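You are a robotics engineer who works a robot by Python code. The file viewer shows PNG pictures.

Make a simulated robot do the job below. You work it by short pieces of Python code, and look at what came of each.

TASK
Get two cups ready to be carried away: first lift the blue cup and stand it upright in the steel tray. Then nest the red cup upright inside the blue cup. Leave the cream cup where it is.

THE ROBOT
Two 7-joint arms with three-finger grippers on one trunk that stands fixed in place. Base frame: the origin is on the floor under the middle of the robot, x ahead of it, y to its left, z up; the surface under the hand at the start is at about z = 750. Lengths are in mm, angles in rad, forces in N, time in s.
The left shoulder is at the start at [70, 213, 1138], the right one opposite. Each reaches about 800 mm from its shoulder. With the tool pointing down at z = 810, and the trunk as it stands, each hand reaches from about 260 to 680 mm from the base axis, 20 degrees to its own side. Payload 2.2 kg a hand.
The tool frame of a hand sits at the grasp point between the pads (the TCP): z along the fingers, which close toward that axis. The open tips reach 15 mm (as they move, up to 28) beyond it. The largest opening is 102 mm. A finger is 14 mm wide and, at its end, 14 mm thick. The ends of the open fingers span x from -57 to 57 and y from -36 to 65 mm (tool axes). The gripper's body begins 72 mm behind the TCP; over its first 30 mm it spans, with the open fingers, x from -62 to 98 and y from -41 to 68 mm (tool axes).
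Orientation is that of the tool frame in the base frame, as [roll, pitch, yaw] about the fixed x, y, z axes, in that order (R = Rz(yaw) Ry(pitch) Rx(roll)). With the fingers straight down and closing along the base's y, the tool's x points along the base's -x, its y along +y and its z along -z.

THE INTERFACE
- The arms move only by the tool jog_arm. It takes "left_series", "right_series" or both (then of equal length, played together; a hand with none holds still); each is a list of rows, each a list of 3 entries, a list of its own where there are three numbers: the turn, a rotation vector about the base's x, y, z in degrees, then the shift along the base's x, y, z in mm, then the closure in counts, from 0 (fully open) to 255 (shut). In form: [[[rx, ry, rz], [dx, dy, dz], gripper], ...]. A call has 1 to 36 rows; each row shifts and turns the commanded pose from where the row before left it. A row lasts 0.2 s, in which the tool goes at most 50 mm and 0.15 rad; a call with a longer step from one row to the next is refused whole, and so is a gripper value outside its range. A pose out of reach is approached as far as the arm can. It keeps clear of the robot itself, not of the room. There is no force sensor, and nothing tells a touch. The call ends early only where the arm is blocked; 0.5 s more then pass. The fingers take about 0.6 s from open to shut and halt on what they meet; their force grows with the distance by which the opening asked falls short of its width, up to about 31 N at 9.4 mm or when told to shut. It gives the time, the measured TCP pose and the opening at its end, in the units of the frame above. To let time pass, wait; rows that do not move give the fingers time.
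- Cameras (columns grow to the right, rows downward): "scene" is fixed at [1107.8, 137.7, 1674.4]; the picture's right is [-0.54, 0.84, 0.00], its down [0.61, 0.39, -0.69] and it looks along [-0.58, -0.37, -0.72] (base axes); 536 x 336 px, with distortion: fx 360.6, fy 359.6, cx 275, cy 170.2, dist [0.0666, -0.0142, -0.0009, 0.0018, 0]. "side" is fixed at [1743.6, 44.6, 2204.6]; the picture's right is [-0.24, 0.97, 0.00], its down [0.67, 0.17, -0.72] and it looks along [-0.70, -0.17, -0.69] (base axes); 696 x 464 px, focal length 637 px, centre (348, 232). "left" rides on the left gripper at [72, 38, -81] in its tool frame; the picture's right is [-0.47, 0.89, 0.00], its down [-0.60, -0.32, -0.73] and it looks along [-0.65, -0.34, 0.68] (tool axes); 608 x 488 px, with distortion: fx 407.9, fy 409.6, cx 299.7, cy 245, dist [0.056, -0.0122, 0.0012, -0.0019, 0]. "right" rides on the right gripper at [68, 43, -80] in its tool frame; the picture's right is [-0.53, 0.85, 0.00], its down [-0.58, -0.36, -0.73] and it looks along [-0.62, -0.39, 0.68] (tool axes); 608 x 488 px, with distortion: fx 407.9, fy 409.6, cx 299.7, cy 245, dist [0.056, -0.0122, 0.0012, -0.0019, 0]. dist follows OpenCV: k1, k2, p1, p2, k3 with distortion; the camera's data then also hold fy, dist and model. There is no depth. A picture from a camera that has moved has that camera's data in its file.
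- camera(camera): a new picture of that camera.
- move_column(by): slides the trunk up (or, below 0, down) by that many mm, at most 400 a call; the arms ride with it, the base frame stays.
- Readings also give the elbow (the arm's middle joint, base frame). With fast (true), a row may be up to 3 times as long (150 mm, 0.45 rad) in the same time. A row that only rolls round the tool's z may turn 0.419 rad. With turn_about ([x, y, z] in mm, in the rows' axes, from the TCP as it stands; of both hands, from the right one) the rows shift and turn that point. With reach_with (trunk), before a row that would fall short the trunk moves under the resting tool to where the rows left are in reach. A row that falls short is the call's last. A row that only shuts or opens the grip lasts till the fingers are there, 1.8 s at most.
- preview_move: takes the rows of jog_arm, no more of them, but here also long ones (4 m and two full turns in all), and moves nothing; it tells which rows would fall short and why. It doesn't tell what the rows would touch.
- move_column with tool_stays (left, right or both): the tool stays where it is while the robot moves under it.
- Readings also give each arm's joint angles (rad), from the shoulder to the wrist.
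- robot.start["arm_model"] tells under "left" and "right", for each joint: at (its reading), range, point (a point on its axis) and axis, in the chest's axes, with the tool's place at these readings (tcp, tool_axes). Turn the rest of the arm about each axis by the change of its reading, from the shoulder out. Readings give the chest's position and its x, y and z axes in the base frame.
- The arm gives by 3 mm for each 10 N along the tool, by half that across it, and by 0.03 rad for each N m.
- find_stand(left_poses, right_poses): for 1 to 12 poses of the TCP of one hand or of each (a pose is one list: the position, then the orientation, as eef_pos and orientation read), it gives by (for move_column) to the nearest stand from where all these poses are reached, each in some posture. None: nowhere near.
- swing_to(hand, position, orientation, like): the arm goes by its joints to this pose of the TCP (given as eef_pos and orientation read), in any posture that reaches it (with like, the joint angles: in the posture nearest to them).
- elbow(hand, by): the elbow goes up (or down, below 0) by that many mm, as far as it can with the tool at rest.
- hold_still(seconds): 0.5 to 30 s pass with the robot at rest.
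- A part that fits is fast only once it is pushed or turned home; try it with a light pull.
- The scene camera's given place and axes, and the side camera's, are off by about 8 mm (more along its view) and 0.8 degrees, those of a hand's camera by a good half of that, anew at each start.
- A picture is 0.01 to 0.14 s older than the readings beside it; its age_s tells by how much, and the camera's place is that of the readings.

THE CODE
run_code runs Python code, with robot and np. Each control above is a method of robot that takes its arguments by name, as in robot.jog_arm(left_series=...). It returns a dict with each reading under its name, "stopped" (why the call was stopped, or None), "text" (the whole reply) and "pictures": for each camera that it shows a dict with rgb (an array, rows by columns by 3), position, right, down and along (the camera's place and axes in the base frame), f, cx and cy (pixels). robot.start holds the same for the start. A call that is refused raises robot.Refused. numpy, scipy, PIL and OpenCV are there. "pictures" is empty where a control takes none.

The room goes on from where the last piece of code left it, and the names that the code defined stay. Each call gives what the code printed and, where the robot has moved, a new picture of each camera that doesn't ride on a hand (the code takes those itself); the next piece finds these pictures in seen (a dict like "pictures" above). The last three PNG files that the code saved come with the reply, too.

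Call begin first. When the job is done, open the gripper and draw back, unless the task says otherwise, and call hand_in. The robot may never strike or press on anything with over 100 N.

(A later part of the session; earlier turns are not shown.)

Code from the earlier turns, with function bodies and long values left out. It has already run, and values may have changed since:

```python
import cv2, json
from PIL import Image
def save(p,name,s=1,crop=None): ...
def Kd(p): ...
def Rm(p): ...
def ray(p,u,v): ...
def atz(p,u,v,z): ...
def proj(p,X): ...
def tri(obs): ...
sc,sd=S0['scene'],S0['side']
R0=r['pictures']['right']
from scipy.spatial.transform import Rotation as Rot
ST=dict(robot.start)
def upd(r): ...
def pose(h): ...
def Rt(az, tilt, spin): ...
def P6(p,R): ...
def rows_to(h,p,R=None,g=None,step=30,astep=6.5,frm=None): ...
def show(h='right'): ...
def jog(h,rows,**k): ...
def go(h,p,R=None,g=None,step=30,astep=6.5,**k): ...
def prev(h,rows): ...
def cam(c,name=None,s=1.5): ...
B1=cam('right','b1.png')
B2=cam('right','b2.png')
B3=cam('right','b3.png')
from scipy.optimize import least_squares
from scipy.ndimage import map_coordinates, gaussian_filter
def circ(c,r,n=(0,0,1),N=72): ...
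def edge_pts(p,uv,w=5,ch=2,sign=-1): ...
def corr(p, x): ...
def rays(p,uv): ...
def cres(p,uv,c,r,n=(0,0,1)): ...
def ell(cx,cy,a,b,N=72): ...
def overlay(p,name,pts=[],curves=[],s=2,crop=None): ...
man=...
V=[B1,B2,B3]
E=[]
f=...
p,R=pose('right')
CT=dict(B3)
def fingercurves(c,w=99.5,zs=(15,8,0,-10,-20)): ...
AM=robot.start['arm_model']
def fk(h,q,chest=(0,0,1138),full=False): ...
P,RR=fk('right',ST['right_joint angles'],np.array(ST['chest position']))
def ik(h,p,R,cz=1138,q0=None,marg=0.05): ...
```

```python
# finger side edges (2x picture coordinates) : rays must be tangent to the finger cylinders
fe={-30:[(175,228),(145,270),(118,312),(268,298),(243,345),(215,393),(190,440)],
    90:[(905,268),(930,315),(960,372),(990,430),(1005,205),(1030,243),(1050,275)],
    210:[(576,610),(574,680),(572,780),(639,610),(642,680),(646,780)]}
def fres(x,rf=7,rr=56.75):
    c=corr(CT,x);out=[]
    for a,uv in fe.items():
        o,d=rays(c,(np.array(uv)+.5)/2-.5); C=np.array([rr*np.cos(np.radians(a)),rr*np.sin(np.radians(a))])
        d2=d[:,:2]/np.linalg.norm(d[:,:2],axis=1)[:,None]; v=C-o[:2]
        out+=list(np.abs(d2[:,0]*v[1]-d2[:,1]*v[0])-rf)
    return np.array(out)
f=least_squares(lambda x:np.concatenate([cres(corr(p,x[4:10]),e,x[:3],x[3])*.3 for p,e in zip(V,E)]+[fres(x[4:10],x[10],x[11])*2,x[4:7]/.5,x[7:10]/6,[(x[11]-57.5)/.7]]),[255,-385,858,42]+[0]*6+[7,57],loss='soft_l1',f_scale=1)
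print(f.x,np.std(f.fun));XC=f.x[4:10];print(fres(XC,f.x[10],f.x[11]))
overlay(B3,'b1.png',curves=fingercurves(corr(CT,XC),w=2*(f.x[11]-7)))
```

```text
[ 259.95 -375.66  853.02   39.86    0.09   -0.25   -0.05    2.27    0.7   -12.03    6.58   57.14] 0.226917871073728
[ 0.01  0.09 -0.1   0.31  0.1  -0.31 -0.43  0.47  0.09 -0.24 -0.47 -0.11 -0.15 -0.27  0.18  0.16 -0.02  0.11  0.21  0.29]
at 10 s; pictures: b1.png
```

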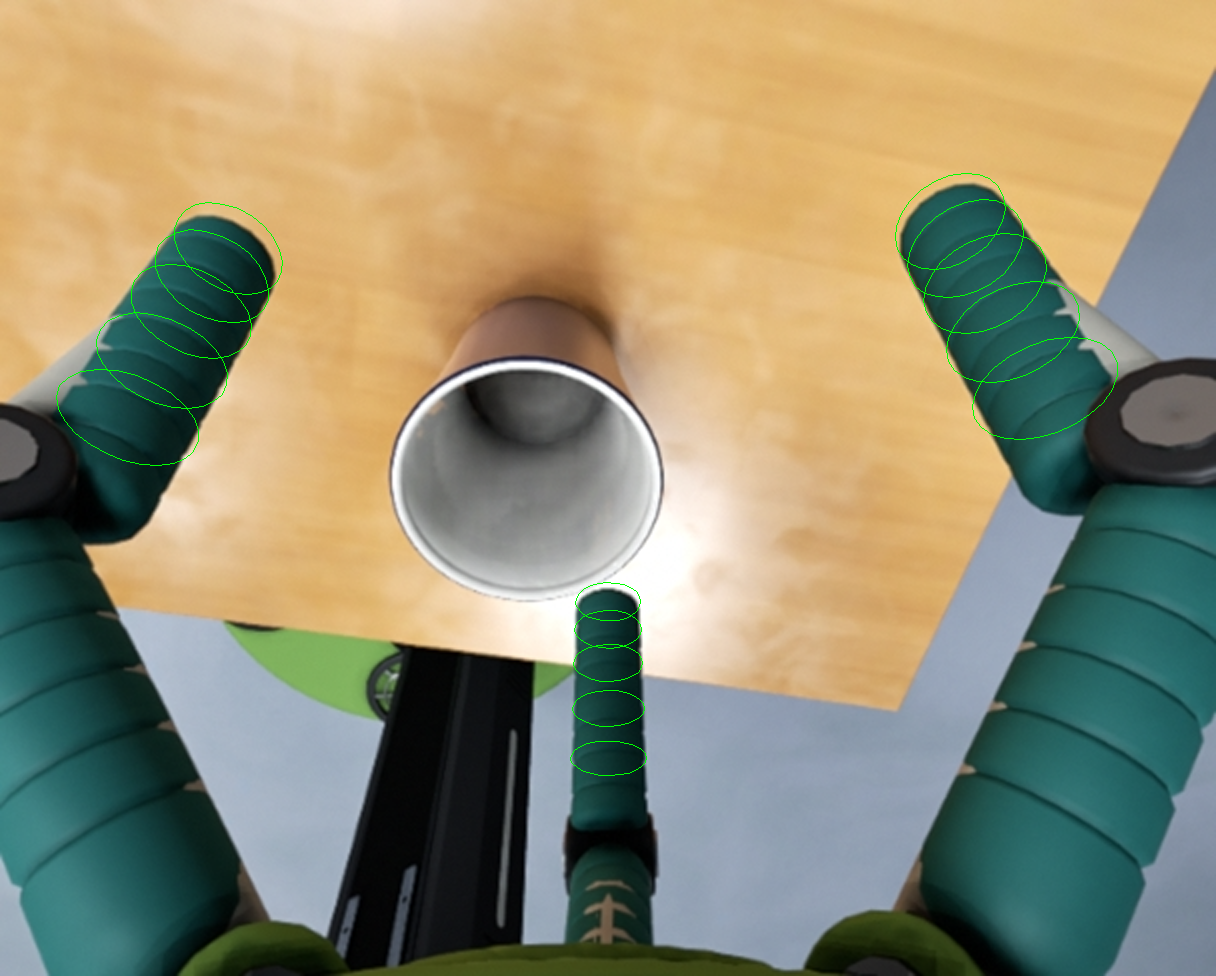

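```python
def C(p): return corr(p,XC)
print('table corner',tri([(C(R0),209/1.5,376/1.5),(C(B1),229/2,767/2)]))
print('tray',tri([(C(R0),318/1.5,267/1.5),(C(B1),367/2,690/2)]),tri([(C(R0),605/1.5,324/1.5),(C(B1),774/2,738/2)]))
for z in (745,750,755):
    print(z,[np.linalg.norm(atz(C(B3),u/2,v/2,z)[:2]-[260,-375.7]).round(1) for u,v in [(540,296),(505,301),(575,304),(600,324),(478,318)]])
rows=rows_to('right',(520,-590,980),Rt(-40,35,180))
prev('right',rows)
```

```text
table corner (array([ 576.3, -999.6,  743.5]), [0.1, 0.1])
tray (array([ 500.7, -750. ,  779.5]), [0.9, 0.9]) (array([ 723.4, -542.1,  776.4]), [0.6, 0.6])
745 [np.float64(31.0), np.float64(31.2), np.float64(32.2), np.float64(32.9), np.float64(31.8)]
750 [np.float64(32.3), np.float64(32.3), np.float64(33.2), np.float64(33.5), np.float64(32.4)]
755 [np.float64(33.5), np.float64(33.3), np.float64(34.3), np.float64(34.3), np.float64(33.0)]
every row is in reach
at 10 s; pictures: scene, side
```

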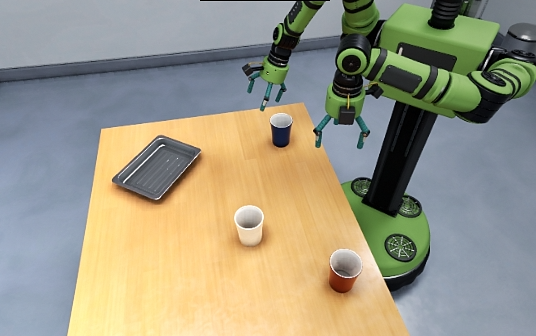

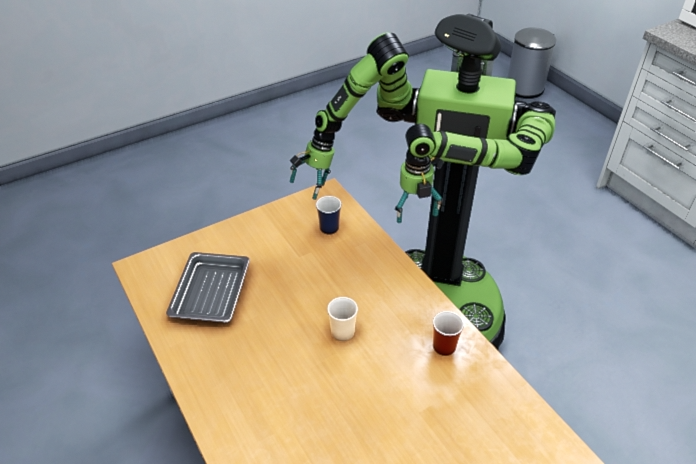

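```python
jog('right',rows)
T1=cam('right','t1.png',2)
go('right',(560,-610,900),Rt(-40,35,140))
T2=cam('right','t2.png',2)
```

```text
right pos [ 519.8 -587.1  980.5] z [ 0.44 -0.37 -0.82] y [-0.09 -0.92  0.37] w 100.3 q [2.166, 0.164, 2.227, 1.504, 1.388, 0.532, -1.665] elbow [322.8, -285.4, 1287.1] chest [-1.2, -0.4, 1138.1]
right pos [ 560.1 -611.5  899.7] z [ 0.44 -0.37 -0.82] y [-0.64 -0.77 -0.  ] w 99.7 q [1.871, 0.269, 2.267, 1.196, 1.471, 0.532, -0.874] elbow [347.4, -312.9, 1202.2] chest [-0.8, -0.8, 1138.1]
at 15 s; pictures: scene, side, t1.png, t2.png
```

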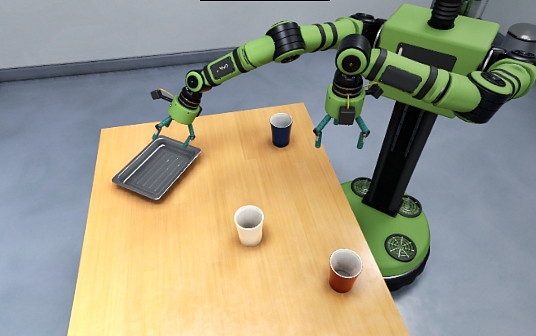

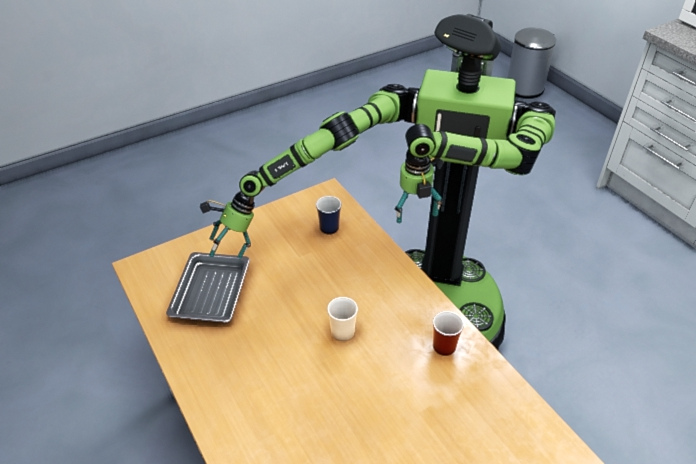

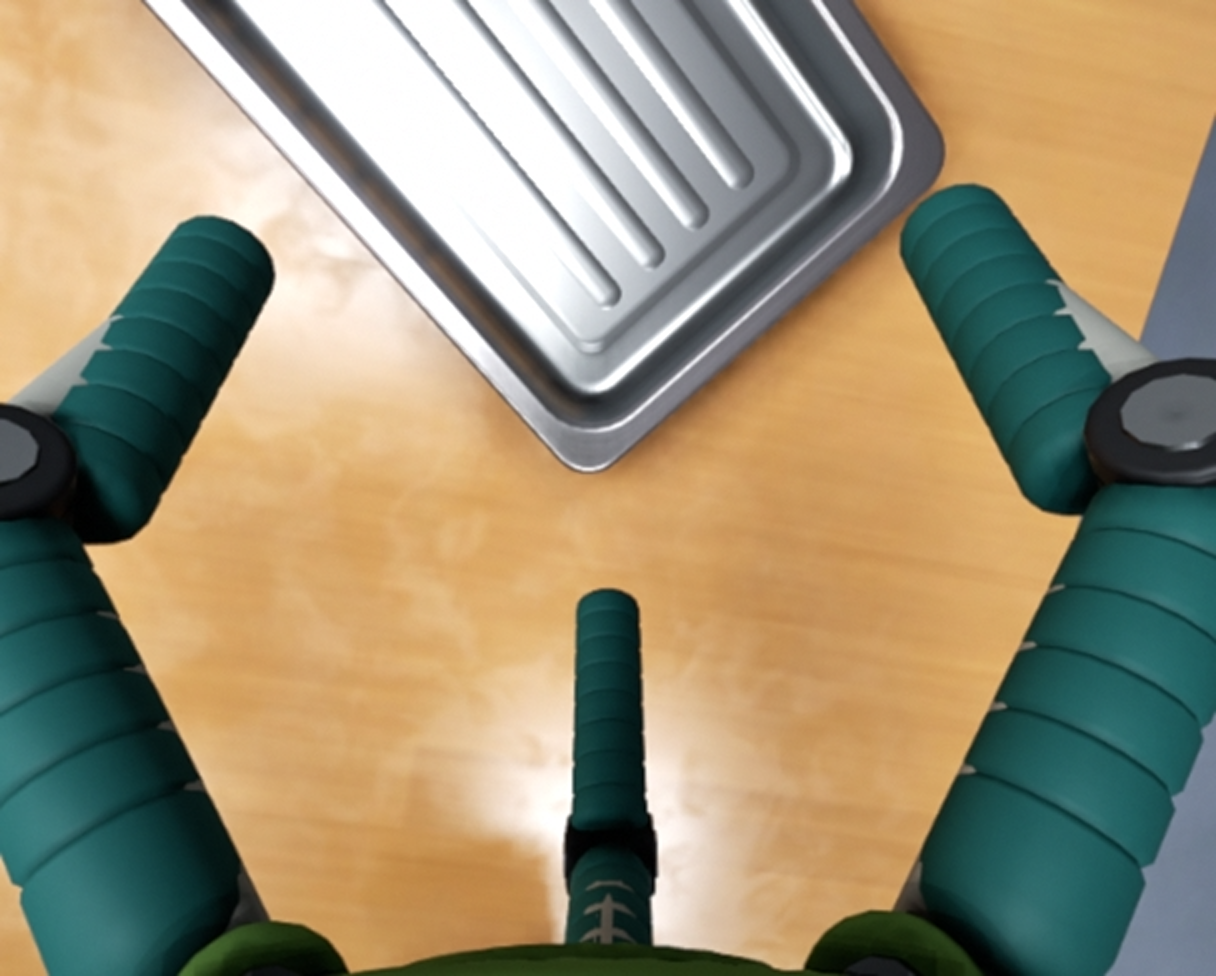

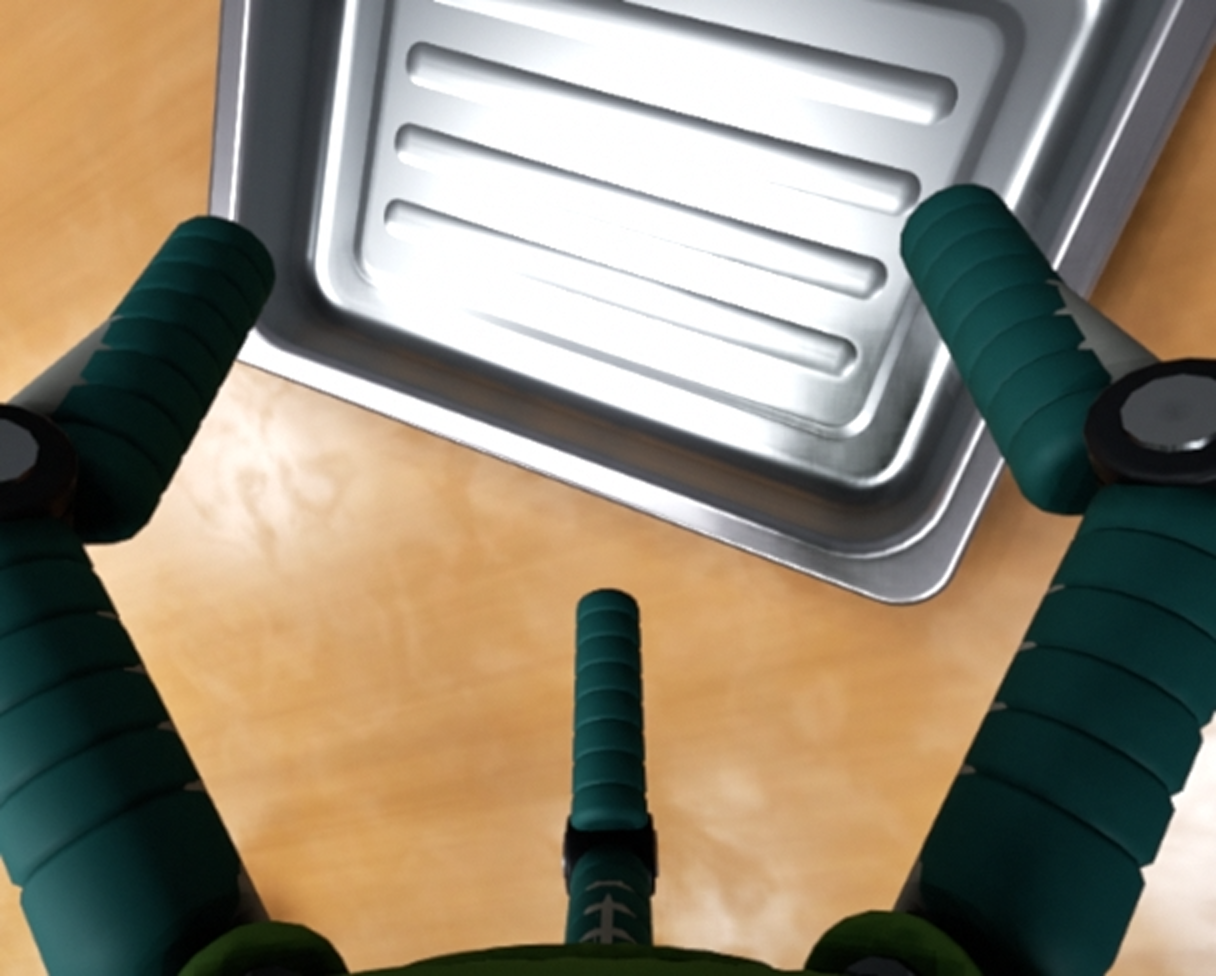

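```python
for a,b in zip([(614,304),(659,264),(703,225),(747,185),(590,471)],[(856,359),(886,281),(920,194),(957,101),(926,599)]):
    print(tri([(C(T1),a[0]/2,a[1]/2),(C(T2),b[0]/2,b[1]/2)]))
for uv in [(385,216),(395,143),(408,62),(856,359),(886,281),(920,194),(957,101)]: print(atz(C(T2),uv[0]/2,uv[1]/2,750))
def pinch(c,phi,t,s,single_out,alpha=5.5,rw=37.,depth=0):
    # c: rim centre; phi: azimuth of the pinch; t: lean along the wall; returns wall point at depth and tool rotation
    er=np.array([np.cos(np.radians(phi)),np.sin(np.radians(phi)),0]);ez=np.array([0,0,1.]);ta=np.cross(ez,er)
    a=np.radians(alpha);t=np.radians(t)
    w=-np.cos(a)*ez-np.sin(a)*er;n=np.cos(a)*er-np.sin(a)*ez
    z=np.cos(t)*w+s*np.sin(t)*ta;y=n if single_out else -n
    return np.array(c,float)+rw*er+depth*w,Rot.from_matrix(np.c_[np.cross(y,z),y,z])
seeds=[[2.166,0.164,2.227,1.504,1.388,0.532,-1.665],[1.733,-0.344,1.449,2.3,1.34,1.553,0.984],[1.5,0.2,1.5,1.,1.5,1,-1]]
def best(p,R,cz):
    return min((ik('right',p,R,cz,q) for q in seeds),key=lambda a:round(a[1]))
for name,c,czs,phis in [('tray',(590,-635,858),(1138,1080),(-40+118,-40+100)),('trayhi',(590,-635,990),(1138,1080),(78,)),('red',(630,45,853),(1138,1080),(25+118,25+90)),('blue',(260,-376,853),(1138,1200),(78,40,0,120,160))]:
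    for cz in czs:
        for phi in phis:
            p,R=pinch(c,phi,30,-1,False)
            q,e=best(p,R,cz);print(name,cz,phi,q,round(e,1))
```

```text
(array([ 528.3, -623.7,  750.2]), [0.1, 0.1])
(array([ 531.4, -647.5,  756.4]), [0.2, 0.2])
(array([ 534.1, -671.3,  754. ]), [0.1, 0.1])
(array([ 537. , -695.2,  752.1]), [0.3, 0.3])
(array([ 482.2, -577.3,  786.3]), [0.3, 0.3])
[ 693.25 -601.46  750.  ]
[ 696.42 -625.02  750.  ]
[ 698.97 -649.65  750.  ]
[ 528.12 -623.63  750.  ]
[ 531.03 -647.23  750.  ]
[ 533.95 -671.57  750.  ]
[ 536.69 -695.47  750.  ]
tray 1138 78 [ 1.67  0.41  2.31  0.79  1.36  0.74 -1.1 ] 0.0
tray 1138 60 [ 1.58  0.33  2.15  0.7   1.29  0.71 -0.56] 0.0
tray 1080 78 [ 1.81  0.37  2.24  0.86  1.31  0.81 -1.08] 0.0
tray 1080 60 [ 1.71  0.3   2.1   0.78  1.25  0.78 -0.58] 0.0
trayhi 1138 78 [ 1.94  0.34  2.13  0.86  1.23  0.93 -1.  ] 0.0
trayhi 1080 78 [ 2.01  0.34  2.06  0.79  1.17  1.04 -0.91] 0.0
red 1138 143 [ 1.42 -0.35  2.52  0.08  0.98  1.1  -0.83] 63.7
red 1138 115 [ 1.42 -0.35  2.52  0.08  0.88  1.02 -0.34] 87.9
red 1080 143 [ 1.54 -0.35  2.52  0.08  1.    1.23 -0.79] 68.7
red 1080 115 [ 1.54 -0.35  2.52  0.08  0.9   1.16 -0.3 ] 92.1
blue 1138 78 [ 1.36 -0.35  1.92  2.46  2.34  1.69 -2.02] 70.1
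blue 1138 40 [ 2.04 -0.35  2.52  2.46  2.48  0.57 -1.63] 46.9
blue 1138 0 [ 2.09 -0.35  2.52  2.36  1.87  0.28 -0.42] 26.3
blue 1138 120 [1.83 0.27 2.18 2.46 1.88 1.52 2.95] 27.9
blue 1138 160 [1.64 0.16 2.01 2.33 1.63 1.69 2.55] 0.0
blue 1200 78 [ 1.38 -0.31  2.37  2.46  2.81  1.53 -2.29] 37.6
blue 1200 40 [ 1.73 -0.35  2.52  2.46  2.8   0.9  -1.78] 31.6
blue 1200 0 [ 1.84 -0.35  2.52  2.24  2.15  0.33 -0.55] 27.3
blue 1200 120 [1.52 0.15 2.36 2.46 2.25 1.69 2.95] 2.5
blue 1200 160 [1.56 0.23 2.22 2.22 1.77 1.55 2.53] 0.0
at 15 s; pictures: none, as the robot has not moved
```

```python
import time
rg=np.array(AM['right']['range'])
_ax=np.array(AM['right']['axis']);_ax/=np.linalg.norm(_ax,axis=1)[:,None];_pt=np.array(AM['right']['point']);_at=np.array(AM['right']['at'])
_T=np.array(AM['right']['tool_axes']).T;_tcp=np.array(AM['right']['tcp'])
def fkJ(q,cz):
    Rr=np.eye(3);t=np.zeros(3);A=[];Pp=[]
    for i in range(7):
        A.append(Rr@_ax[i]);Pp.append(Rr@_pt[i]+t)
        Ri=cv2.Rodrigues(_ax[i]*(q[i]-_at[i]))[0]; t=t+Rr@(_pt[i]-Ri@_pt[i]);Rr=Rr@Ri
    P=Rr@_tcp+t;A=np.array(A);Pp=np.array(Pp)
    J=np.r_[np.cross(A,P-Pp).T,200*A.T]
    return P+[0,0,cz],Rr@_T,J,Pp+[0,0,cz]
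def ik2(p,R,cz,q,it=60):
    q=np.array(q,float);Rm_=R.as_matrix();mid=rg.mean(1);hw=(rg[:,1]-rg[:,0])/2
    for k in range(it):
        P,RR,J,Pp=fkJ(q,cz);e=np.r_[p-P,200*cv2.Rodrigues(Rm_@RR.T)[0][:,0]]
        Ji=J.T@np.linalg.inv(J@J.T+100*np.eye(6));u=(q-mid)/hw
        dq=Ji@e+(np.eye(7)-Ji@J)@(-0.15*u**5*(k<it-8))
        dq*=min(1,0.4/(np.abs(dq).max()+1e-9));q=np.clip(q+dq,rg[:,0],rg[:,1])
    return q,np.linalg.norm(e),np.minimum(q-rg[:,0],rg[:,1]-q).min(),Pp[3]
rs=np.random.RandomState(0)
SE=[[2.166,0.164,2.227,1.504,1.388,0.532,-1.665],[1.733,0,1.449,2.0,1.34,1.3,-1],[1.5,0.1,1.3,1.,1.3,1,-1],[1.0,0.5,1.0,2.,1.0,1,0],[1.2,0.8,2.0,2.,1.5,.8,-1.5]]
t0=time.time()
for name,c,czs,phis in [('tray',(585,-645,858),(1138,),(78,)),('red',(630,45,853),(1138,),(170,143,115)),('blue',(260,-376,853),(1138,1250,1350),(120,78,40,0,-40))]:
    for cz in czs:
        for phi in phis:
            p,R=pinch(c,phi,30,-1,False)
            S=[ik2(p,R,cz,q,40) for q in SE];S=[s for s in S if s[1]<2]
            if S:
                s=max(S,key=lambda s:s[2]);print(name,cz,phi,s[0],round(s[2],2),s[3])
            else: print(name,cz,phi,None)
print(time.time()-t0)
```

```text
tray 1138 78 [ 1.45  0.34  1.8   0.76  1.92  0.99 -1.08] 0.72 [ 342.59 -339.69 1098.99]
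red 1138 170 [ 1.12  0.15 -1.09  1.11 -1.93  1.21 -0.65] 0.56 [ 347.42 -234.3  1018.01]
red 1138 143 [ 1.13  0.13 -1.21  1.23 -2.21  1.17  0.06] 0.53 [ 348.36 -225.97 1019.02]
red 1138 115 None
blue 1138 120 None
blue 1138 78 None
blue 1138 40 None
blue 1138 0 [ 0.22 -0.39  0.47  2.38  2.1   1.92  0.45] 0.01 [ 158.37 -111.69  866.59]
blue 1138 -40 [ 1.91 -0.4   2.33  2.11  0.9   0.63  1.18] 0.0 [ 345.99 -114.53 1214.64]
blue 1250 120 [ 1.08 -0.18  2.24  2.34  2.65  1.94 -2.91] 0.07 [ 327.43 -181.91 1093.34]
blue 1250 78 None
blue 1250 40 [-0.4  -0.17  0.28  2.37  2.77  1.51  0.45] 0.1 [ -21.69 -169.3   964.59]
blue 1250 0 [-0.05 -0.29  0.41  2.14  2.38  1.73  0.87] 0.11 [  81.07 -137.69  956.81]
blue 1250 -40 [ 1.53 -0.4   2.29  1.89  1.22  0.62  1.12] 0.01 [ 355.56 -116.99 1218.69]
blue 1350 120 [ 0.89 -0.2   2.32  2.    2.86  1.72 -2.83] 0.0 [ 291.35 -173.83 1146.91]
blue 1350 78 None
blue 1350 40 [-0.45 -0.11  0.24  2.03  2.76  1.2   0.66] 0.11 [ -35.58 -187.44 1067.18]
blue 1350 0 [-0.12 -0.25  0.42  1.82  2.46  1.46  1.11] 0.15 [  61.61 -150.93 1053.62]
blue 1350 -40 [ 1.19 -0.37  2.19  1.58  1.34  0.66  1.26] 0.03 [ 332.69 -126.72 1226.33]
2.9169344902038574
at 15 s; pictures: none, as the robot has not moved
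```

```python
def sols(p,R,cz,n=14):
    out={}
    for k in range(n):
        q0=np.array([rs.uniform(0,2.2),rs.uniform(-.2,1.2),rs.uniform(-2.3,2.3),rs.uniform(.7,2.2),rs.uniform(-2.5,2.5),rs.uniform(-1.6,1.6),rs.uniform(-2.5,2.5)])
        s=ik2(p,R,cz,q0,40)
        if s[1]<2:
            key=(int(np.sign(s[0][2])),int(np.sign(s[0][4])),int(np.sign(s[0][5])))
            if key not in out or out[key][2]<s[2]: out[key]=s
    return out
t0=time.time()
for name,c,czs,phis in [('tray',(585,-645,858),(1138,),(78,)),('red',(630,45,853),(1138,),(200,170,143)),('blue',(260,-376,853),(1138,1280),(180,120,60,0,-60,-120))]:
    for cz in czs:
        for phi in phis:
            p,R=pinch(c,phi,30,-1,False)
            for k,s in sorted(sols(p,R,cz,24).items()): 
                if s[2]>0.08: print(name,cz,phi,k,s[0],round(s[2],2),s[3])
print(time.time()-t0)
```

```text
tray 1138 78 (-1, -1, 1) [ 1.2   1.04 -1.24  0.75 -1.75  0.91 -0.1 ] 0.72 [ 237.84 -459.37 1082.48]
tray 1138 78 (1, -1, -1) [ 1.15  0.37  1.13  0.76 -0.55 -1.22  2.28] 0.72 [ 323.41 -345.85 1037.93]
tray 1138 78 (1, 1, 1) [ 1.44  0.34  1.78  0.76  1.94  0.99 -1.08] 0.72 [ 342.48 -339.24 1096.88]
red 1138 200 (-1, -1, 1) [ 1.38  0.04 -1.54  0.59 -1.18  1.26 -1.51] 0.44 [ 367.08 -195.58 1081.12]
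red 1138 200 (-1, 1, -1) [ 1.37  0.04 -1.51  0.59  1.93 -1.27  1.64] 0.44 [ 366.73 -195.96 1079.21]
red 1138 200 (1, 1, -1) [ 1.1  -0.3   0.16  0.59  0.26 -1.68  1.42] 0.1 [ 340.52 -127.94 1031.55]
red 1138 170 (-1, -1, 1) [ 1.37  0.21 -1.58  1.11 -1.52  0.94 -0.6 ] 0.62 [ 364.81 -249.21 1078.  ]
red 1138 170 (-1, 1, -1) [ 1.52  0.19 -1.87  1.11  1.9  -0.78  2.5 ] 0.5 [ 370.57 -243.79 1114.96]
red 1138 143 (-1, -1, 1) [ 1.33  0.17 -1.53  1.23 -1.98  0.99  0.17] 0.57 [ 363.38 -236.02 1065.79]
red 1138 143 (-1, 1, -1) [ 0.75 -0.26 -0.37  1.23  0.22 -1.5   2.69] 0.14 [ 286.06 -125.99  944.35]
blue 1138 180 (-1, -1, -1) [-0.44  2.37 -0.92  2.19 -2.67 -0.58 -0.02] 0.19 [ 170.12 -440.61 1311.52]
blue 1138 180 (-1, -1, 1) [ 1.15  2.05 -1.7   2.19 -1.09  0.96 -1.78] 0.33 [ -34.27 -494.52 1180.98]
blue 1138 180 (-1, 1, -1) [ 1.55  2.1  -1.94  2.19  1.91 -1.15  1.46] 0.33 [ -58.41 -487.64 1130.7 ]
blue 1138 180 (1, -1, -1) [ 1.74  0.18  2.03  2.19 -1.72 -1.52 -0.74] 0.33 [ 360.04 -293.44 1173.43]
blue 1138 180 (1, 1, -1) [-0.83  0.77  0.92  2.19  1.64 -1.71  1.58] 0.3 [ -66.97 -438.91  989.21]
blue 1138 180 (1, 1, 1) [1.86 0.25 2.09 2.19 1.36 1.38 2.43] 0.33 [ 348.93 -310.94 1204.81]
blue 1138 0 (-1, -1, 1) [ 1.5   1.3  -1.92  2.38 -2.04  1.81  2.67] 0.14 [ 175.25 -496.9  1120.79]
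blue 1138 0 (-1, 1, -1) [ 1.53  1.3  -1.95  2.38  1.1  -1.8  -0.47] 0.14 [ 175.85 -496.79 1122.68]
blue 1138 -60 (-1, 1, -1) [ 1.53  1.39 -1.87  2.    1.56 -1.77  0.08] 0.23 [ 151.22 -504.95 1125.94]
blue 1138 -60 (1, 1, -1) [-0.79  2.13  0.15  2.    1.84 -1.3   0.02] 0.37 [ 204.95 -467.5  1232.72]
blue 1138 -60 (1, 1, 1) [ 1.84 -0.31  2.22  2.    0.89  0.86  1.41] 0.09 [ 358.32 -141.93 1197.83]
blue 1138 -120 (-1, -1, 1) [ 0.8   1.68 -1.21  1.92 -1.21  1.5  -2.48] 0.51 [  72.24 -516.04 1150.  ]
blue 1138 -120 (-1, 1, -1) [-0.03  1.81 -0.54  1.92  2.07 -1.31  0.57] 0.59 [  96.39 -509.7  1195.02]
blue 1138 -120 (1, -1, -1) [ 1.5  -0.1   1.85  1.92 -1.89 -1.56 -1.29] 0.3 [ 371.66 -210.42 1109.89]
blue 1138 -120 (1, 1, -1) [-0.69  1.31  0.52  1.92  1.74 -1.79  0.74] 0.21 [  49.43 -508.64 1073.59]
blue 1138 -120 (1, 1, 1) [ 1.7  -0.02  2.03  1.92  1.1   1.34  1.94] 0.38 [ 371.14 -232.36 1165.37]
blue 1280 180 (-1, -1, 1) [ 0.23  1.67 -1.32  1.89 -0.78  0.47 -2.19] 0.63 [  76.74 -516.2  1283.29]
blue 1280 180 (1, -1, -1) [ 1.21  0.11  2.2   1.89 -1.25 -1.65 -0.65] 0.36 [ 341.59 -270.48 1158.48]
blue 1280 180 (1, -1, 1) [-0.69  0.64  0.54  1.89 -1.8   1.51 -1.85] 0.47 [ -59.15 -404.37 1083.5 ]
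blue 1280 180 (1, 1, -1) [-0.68  0.62  0.55  1.89  1.33 -1.53  1.29] 0.48 [ -58.93 -401.26 1080.39]
blue 1280 180 (1, 1, 1) [1.29 0.18 2.28 1.89 1.82 1.54 2.46] 0.29 [ 346.42 -289.51 1182.09]
blue 1280 120 (-1, -1, -1) [-0.25  1.65 -1.07  2.24 -0.55 -0.49 -1.58] 0.27 [  83.38 -515.97 1276.18]
blue 1280 120 (-1, 1, 1) [-0.48  1.67 -0.85  2.24  2.56  0.51  1.61] 0.27 [  90.25 -515.6  1277.85]
blue 1280 120 (1, -1, -1) [ 2.69  1.48  2.26  2.24 -0.58 -0.5  -1.54] 0.27 [  89.32 -515.66 1277.69]
blue 1280 120 (1, -1, 1) [-0.69  0.04  0.66  2.24 -2.31  1.32 -1.05] 0.27 [-102.74 -243.39 1032.91]
blue 1280 120 (1, 1, -1) [-0.59 -0.07  0.75  2.24  0.79 -1.43  1.98] 0.27 [ -81.44 -212.17 1017.58]
blue 1280 120 (1, 1, 1) [ 1.02 -0.2   2.27  2.24  2.74  1.88 -2.87] 0.13 [ 315.6  -175.49 1106.64]
blue 1280 60 (-1, -1, -1) [-0.67  0.64 -0.07  2.34 -0.06 -1.34 -2.1 ] 0.17 [ -57.57 -391.57 1070.85]
blue 1280 60 (-1, 1, -1) [-0.41  1.14 -0.55  2.34  0.   -1.36 -1.53] 0.17 [  35.95 -480.7  1141.64]
blue 1280 0 (-1, -1, 1) [ 0.69  1.13 -1.45  2.06 -2.43  1.67  2.62] 0.34 [ 170.74 -473.77 1162.49]
blue 1280 0 (-1, 1, -1) [ 1.1   1.11 -1.94  2.06  0.82 -1.54 -0.38] 0.46 [ 206.56 -471.09 1198.14]
blue 1280 0 (1, -1, -1) [-0.15 -0.11  0.27  2.06 -0.6  -1.77 -2.04] 0.24 [  53.01 -188.55  978.5 ]
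blue 1280 0 (1, 1, 1) [-0.1  -0.24  0.37  2.06  2.44  1.68  0.98] 0.17 [  65.8  -153.21  983.06]
blue 1280 -60 (-1, 1, -1) [ 1.22  1.17 -1.97  1.71  1.43 -1.4   0.06] 0.6 [ 199.28 -480.71 1220.13]
blue 1280 -60 (1, -1, -1) [ 0.4  -0.27  0.91  1.71 -1.02 -1.86 -1.61] 0.13 [ 202.95 -154.08 1014.26]
blue 1280 -60 (1, 1, 1) [ 1.46 -0.23  2.31  1.71  1.1   0.75  1.49] 0.18 [ 364.93 -166.58 1228.7 ]
blue 1280 -120 (-1, -1, 1) [-0.1   1.28 -0.44  1.63 -1.52  1.43 -2.57] 0.43 [  85.98 -499.03 1180.47]
blue 1280 -120 (-1, 1, -1) [ 0.71  1.42 -1.46  1.63  1.83 -1.21  0.53] 0.8 [ 120.87 -507.08 1226.04]
blue 1280 -120 (1, -1, -1) [ 1.18 -0.05  2.    1.63 -1.58 -1.47 -1.14] 0.35 [ 345.46 -223.26 1154.22]
blue 1280 -120 (1, 1, 1) [1.29 0.   2.12 1.63 1.44 1.34 2.01] 0.4 [ 355.27 -238.76 1181.14]
12.854374647140503
at 15 s; pictures: none, as the robot has not moved
```

```python
print(atz(sd,598,187,0))
go('right',(520,-590,1080),Rt(-40,35,140))
rows=rows_to('left',(400,430,1130),Rt(0,0,30))
r=prev('left',rows)
if 'every row' in r['text']: jog('left',rows)
```

```text
[-1162.94   717.63     0.  ]
right pos [ 519.3 -589.4 1080.3] z [ 0.44 -0.37 -0.82] y [-0.64 -0.77 -0.  ] w 99.7 q [2.22, 0.068, 1.988, 1.417, 1.253, 0.812, -0.756] elbow [316.4, -258.8, 1310.7] chest [-1.0, -0.7, 1138.0]
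every row is in reach
left pos [ 400.3  430.7 1130.3] z [ 0.  0. -1.] y [-0.5   0.87  0.  ] w 100.1 q [2.382, 1.264, -1.892, 1.606, -1.311, 2.016, -2.26] elbow [157.6, 492.2, 1214.1] chest [-1.0, -0.6, 1138.1]
at 21 s; pictures: scene, side
```

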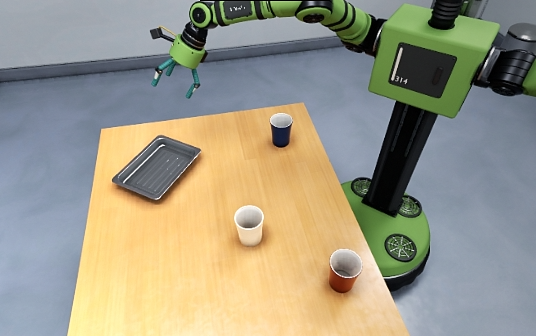

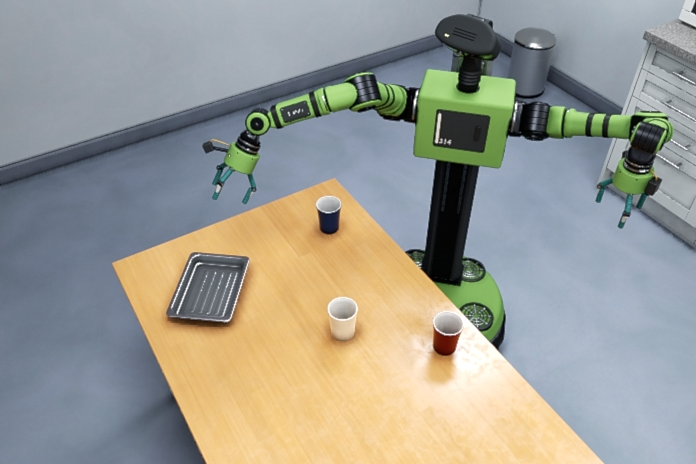

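```python
_,R=pinch((0,0,0),100,30,-1,False);p=np.array([500,-560,1080.])
s=ik2(p,R,1138,[1.6,1.2,-1.5,1.4,-1.7,1.0,-0.5]);print(s)
q0=np.array(ST['right_joint angles'])
path=[fkJ(q0+(s[0]-q0)*u,1138) for u in np.linspace(0,1,11)]
for a in path: print(a[0],a[3][3])
if min(a[0][2] for a in path)>980:
    try:
        r=upd(robot.swing_to(hand='right',position=list(map(float,p)),orientation=list(map(float,R.as_euler('xyz'))),like=list(map(float,s[0]))));print(r['text']);show()
    except robot.Refused as e: print('refused',e)
```

```text
(array([ 1.73,  1.43, -1.32,  1.34, -1.59,  1.45, -0.29]), np.float64(3.26540580689313e-13), np.float64(0.5604441707407135), array([ 139.08, -507.73, 1156.51]))
[ 519.86 -589.38 1080.33] [ 313.38 -261.29 1311.96]
[ 341.89 -702.28 1112.52] [ 308.54 -303.65 1301.5 ]
[ 151.89 -735.76 1188.75] [ 298.98 -341.27 1289.62]
[   1.14 -685.75 1304.72] [ 286.21 -373.88 1276.8 ]
[ -63.18 -573.27 1436.95] [ 271.5  -401.83 1263.12]
[ -18.36 -440.35 1547.23] [ 255.55 -425.87 1248.39]
[ 120.56 -335.95 1595.62] [ 238.37 -446.88 1232.3 ]
[ 302.87 -297.44 1557.17] [ 219.3  -465.56 1214.65]
[ 460.44 -336.47 1434.49] [ 197.21 -482.19 1195.61]
[ 534.8  -436.01 1259.14] [ 170.8  -496.51 1175.83]
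[ 500. -560. 1080.] [ 139.08 -507.73 1156.51]
time: 29.3
left_eef_pos: [400.7, 430.9, 1129.7]
left_orientation: [-3.139, 0.002, -2.621]
left_grip_width: 100.1
left_joint angles: [2.395, 1.269, -1.92, 1.616, -1.307, 1.997, -2.26]
left_elbow: [157.0, 493.3, 1219.6]
right_eef_pos: [500.1, -561.0, 1080.7]
right_orientation: [3.031, -0.526, 0.232]
right_grip_width: 99.7
right_joint angles: [1.548, 1.428, -1.122, 1.353, -1.614, 1.452, -0.29]
right_elbow: [137.5, -509.1, 1152.1]
trunk travel left (down, up): [-675.0, 265.0]
chest position: [-0.4, 0.5, 1143.0]
chest axes: [[1.0, 0.0, 0.0001], [0.0, 1.0, 0.0], [-0.0001, 0.0, 1.0]]
right pos [ 500.1 -561.  1080.7] z [ 0.51  0.01 -0.86] y [ 0.17 -0.98  0.1 ] w 99.7 q [1.548, 1.428, -1.122, 1.353, -1.614, 1.452, -0.29] elbow [137.5, -509.1, 1152.1] chest [-0.4, 0.5, 1143.0]
at 29 s; pictures: scene, side
```

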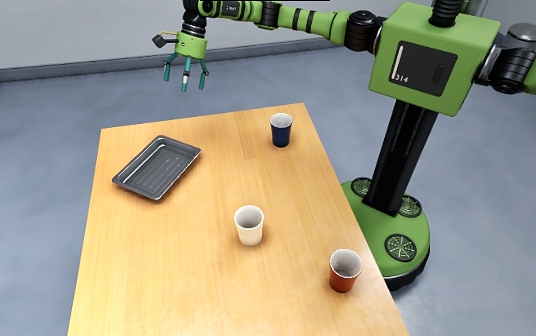

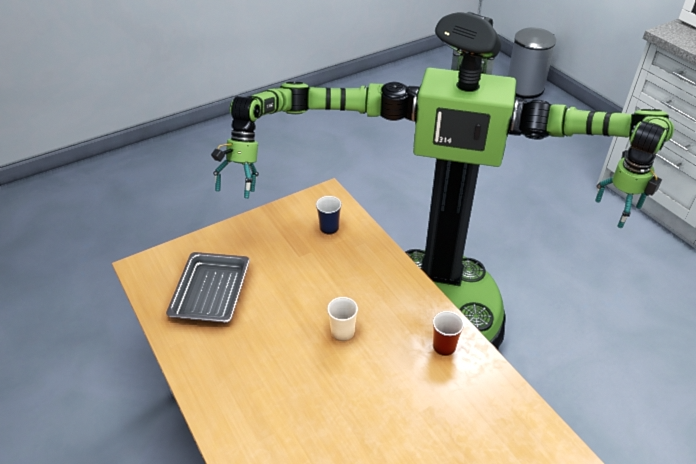

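```python
def grip(g,h='right',n=2): return jog(h,[[[0,0,0],[0,0,0],int(g)]]*n)
CTc=corr(CT,XC)
for i,g in enumerate((255,225,160)):
    grip(g); p=cam('right'); w=ST['right_grip_width']
    overlay(p,f'g{i}.png',curves=fingercurves(CTc,w=w,zs=(28,20,0)),s=3,crop=(150,80,450,400))
```

```text
right pos [ 500.  -561.2 1080.7] z [ 0.51  0.01 -0.86] y [ 0.17 -0.98  0.1 ] w 0.0 q [1.55, 1.424, -1.121, 1.351, -1.62, 1.459, -0.29] elbow [137.1, -506.6, 1154.3] chest [-0.3, 0.5, 1143.0]
right pos [ 500.1 -561.1 1080.6] z [ 0.51  0.01 -0.86] y [ 0.17 -0.98  0.1 ] w 10.1 q [1.55, 1.424, -1.121, 1.351, -1.62, 1.459, -0.29] elbow [137.1, -506.6, 1154.3] chest [-0.3, 0.5, 1143.0]
right pos [ 500.1 -561.1 1080.6] z [ 0.51  0.01 -0.86] y [ 0.17 -0.98  0.1 ] w 35.9 q [1.55, 1.424, -1.121, 1.351, -1.62, 1.459, -0.29] elbow [137.1, -506.6, 1154.3] chest [-0.3, 0.5, 1143.0]
at 32 s; pictures: scene, side, g0.png, g1.png, g2.png
```

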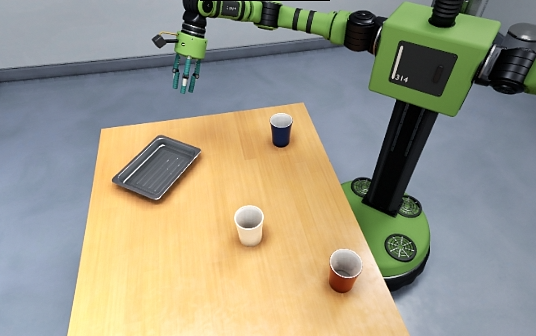

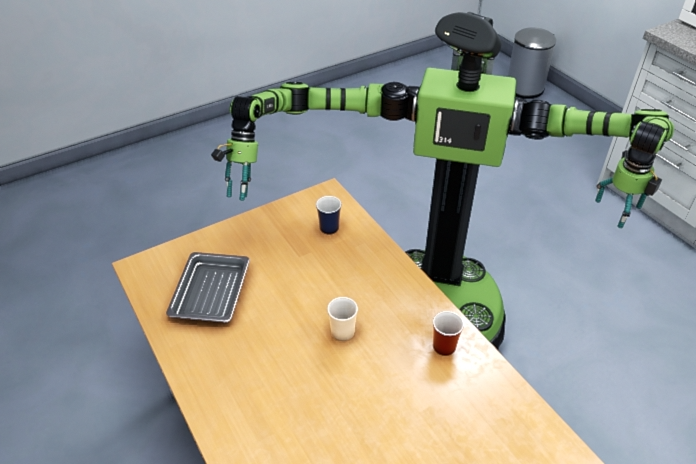

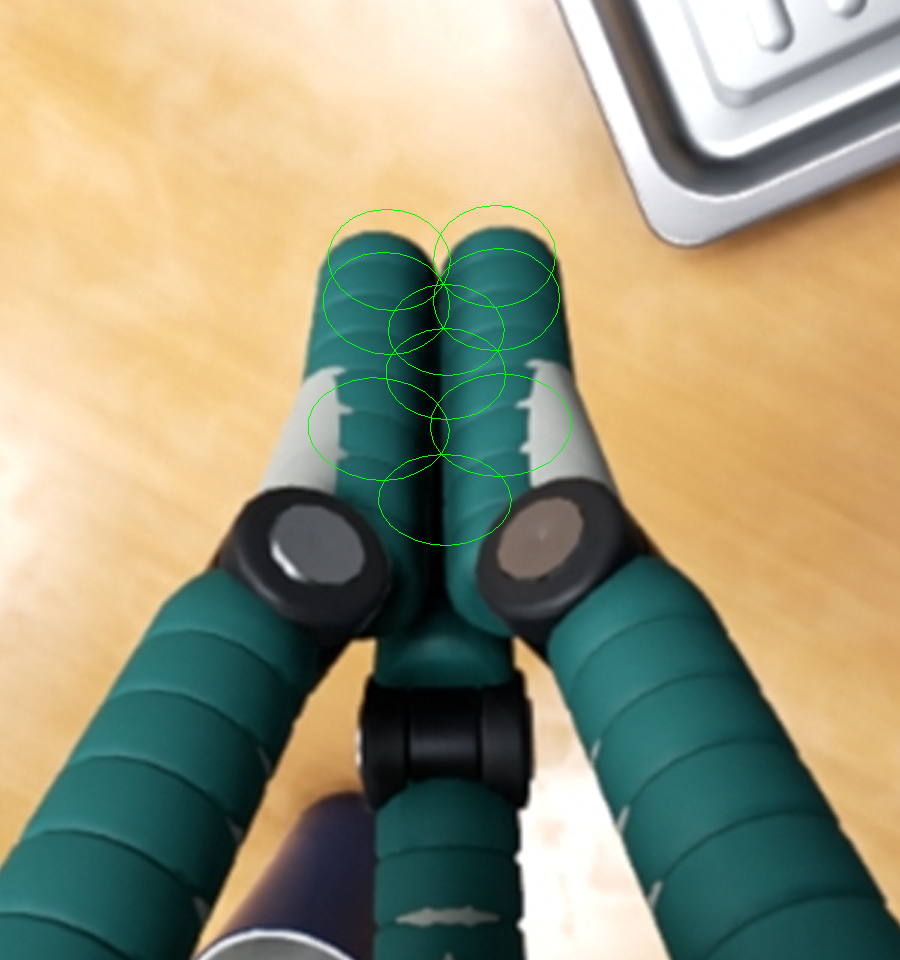

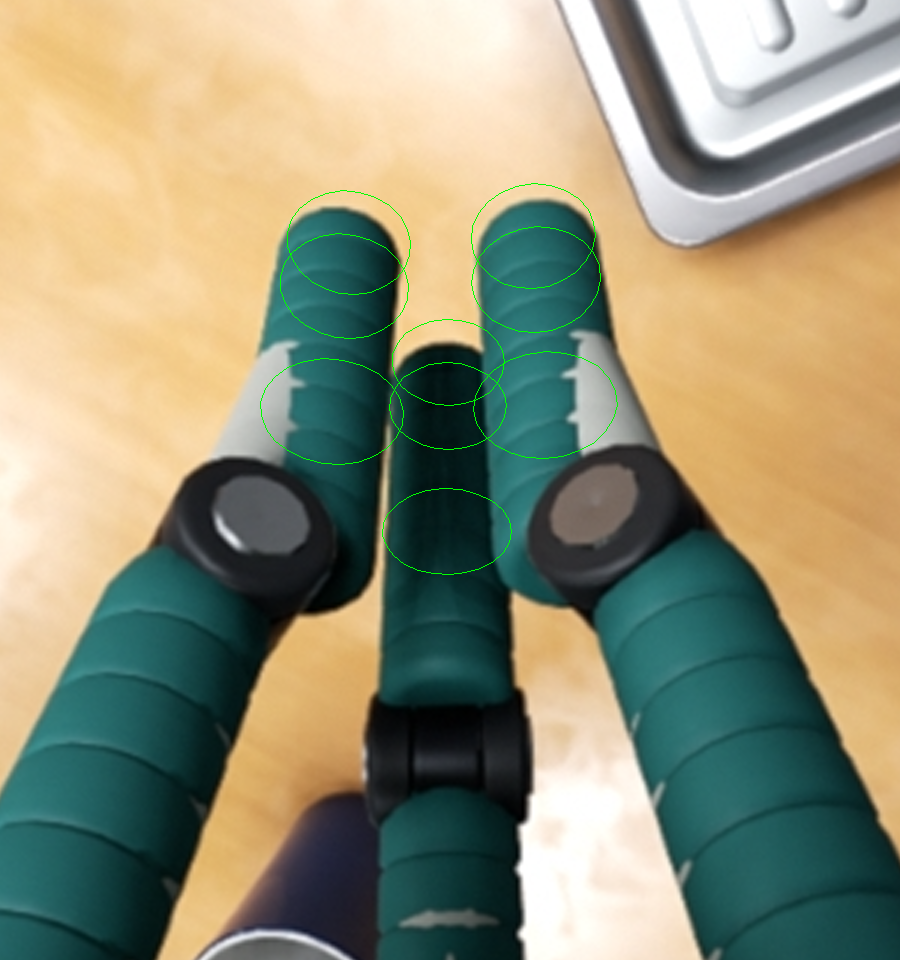

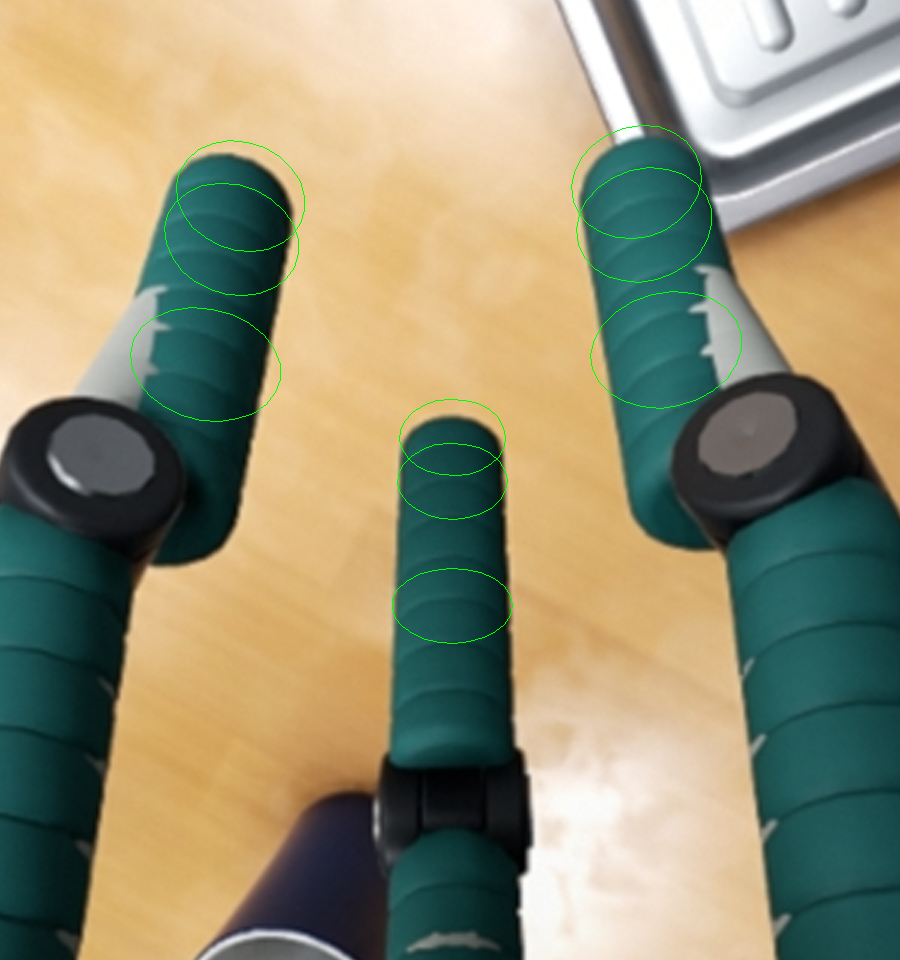

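```python
def gpose(c,phi,t=30,depth=12,rw=40.5,alpha=4.5):
    p,R=pinch(c,phi,t,-1,False,alpha=alpha,rw=rw,depth=depth)
    return p-12*R.as_matrix()[:,2],R
cb=np.array([260,-375.7,853.])
pg,Rg=gpose(cb,180);print(pg)
rows=rows_to('right',pg+[0,0,90],Rg,160)
r=prev('right',rows+rows_to('right',pg,Rg,160,frm=(pg+[0,0,90],Rg)))
if 'every row' in r['text']:
    jog('right',rows); B4=cam('right','b1.png',2)
```

```text
[ 219.63 -381.7   851.4 ]
every row is in reach
right pos [ 217.8 -380.   942. ] z [ 0.07  0.5  -0.86] y [1.   0.   0.08] w 35.9 q [1.47, 2.166, -1.597, 2.241, -1.066, 1.356, -1.607] elbow [-73.1, -478.5, 1160.6] chest [1.0, 0.2, 1146.6]
at 35 s; pictures: scene, side, b1.png
```

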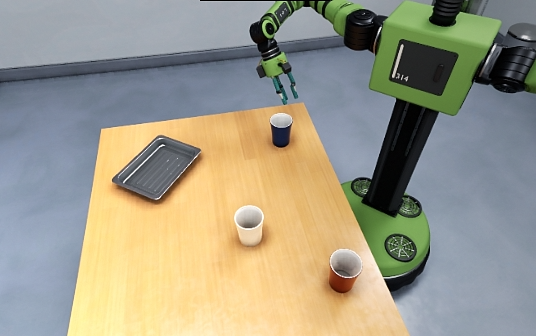

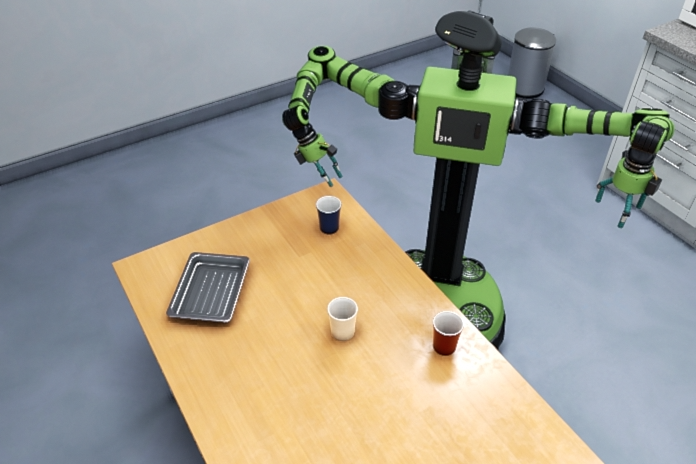

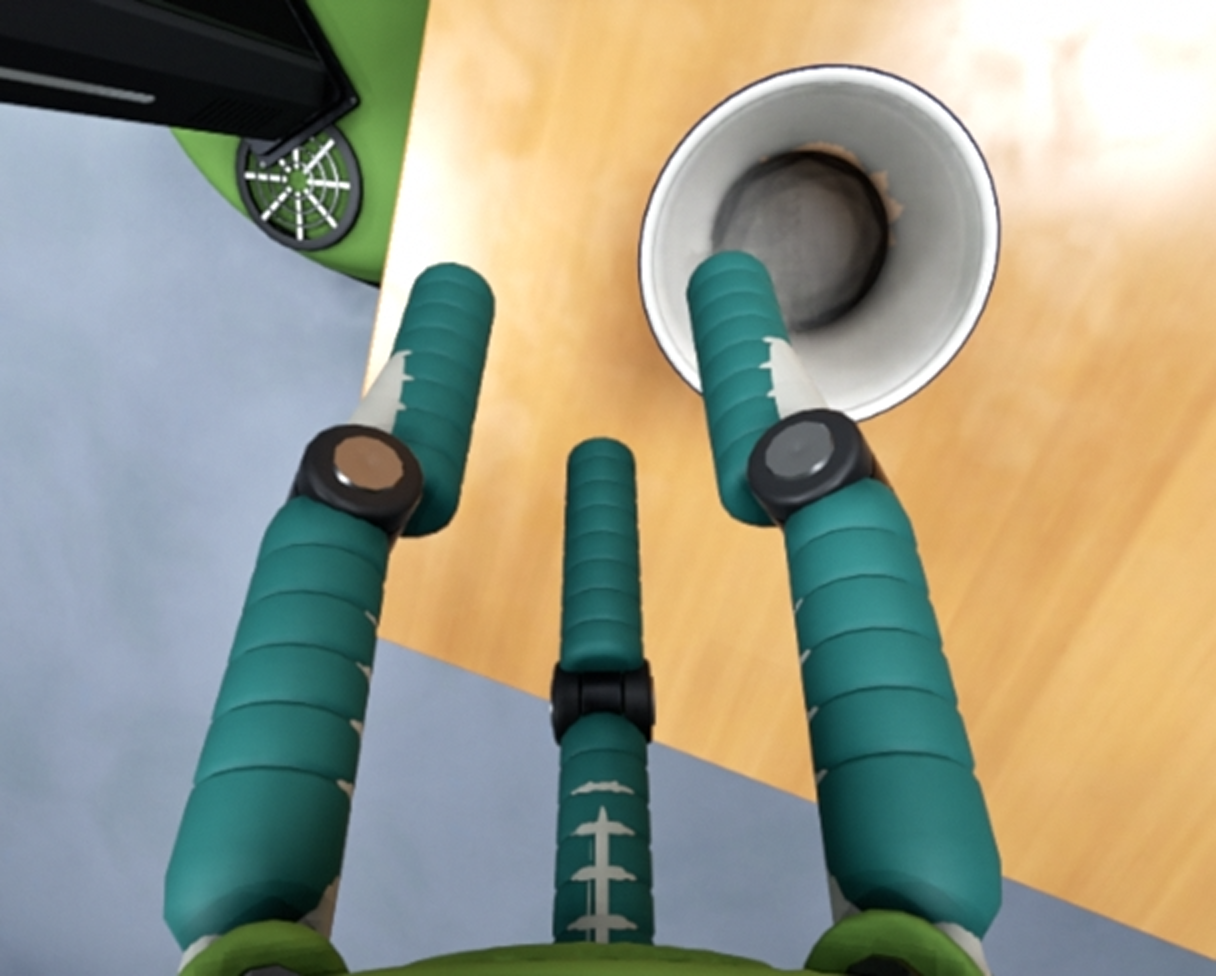

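```python
def fingermask(p):
    im=p['rgb'].astype(int);m=((im[...,1]-im[...,0]>15)&(im[...,2]-im[...,0]>10)&(im[...,1]>=im[...,2]-12)).astype(np.uint8)
    return cv2.dilate(m,np.ones((9,9),np.uint8))>0
def fitrim(p,c0,r=39.9,n=(0,0,1),ws=(8,4,3),name=None):
    pc=C(p);c=np.array(c0,float);m=fingermask(p)
    for w in ws:
        e=edge_pts(pc,proj(pc,circ(c,r,n,N=120)),w=w); e=e[~m[e[:,1].astype(int),e[:,0].astype(int)]]
        f=least_squares(lambda x:cres(pc,e,x,r,n),c,loss='cauchy',f_scale=.3);c=f.x
    ok=np.abs(f.fun)<.6
    print('rim',c,'n',ok.sum(),len(e),'rms',f.fun[ok].std().round(2))
    if name: overlay(p,name,[e[ok]],[proj(pc,circ(c,r,n))])
    return c
c4=fitrim(B4,cb)
go('right',pg+[0,0,45],Rg)
B5=cam('right');c5=fitrim(B5,cb,name='b1.png')
save(B5,'b2.png',4,(300,20,600,280))
```

```text
rim [ 260.77 -374.38  854.67] n 100 101 rms 0.04
right pos [ 221.3 -382.   895.1] z [ 0.07  0.5  -0.86] y [ 1.   -0.    0.08] w 35.9 q [1.454, 2.126, -1.733, 2.204, -1.131, 1.244, -1.663] elbow [-63.7, -484.7, 1151.4] chest [-0.2, 0.7, 1141.1]
rim [ 261.05 -374.97  854.04] n 103 105 rms 0.05
at 36 s; pictures: scene, side, b1.png, b2.png
```

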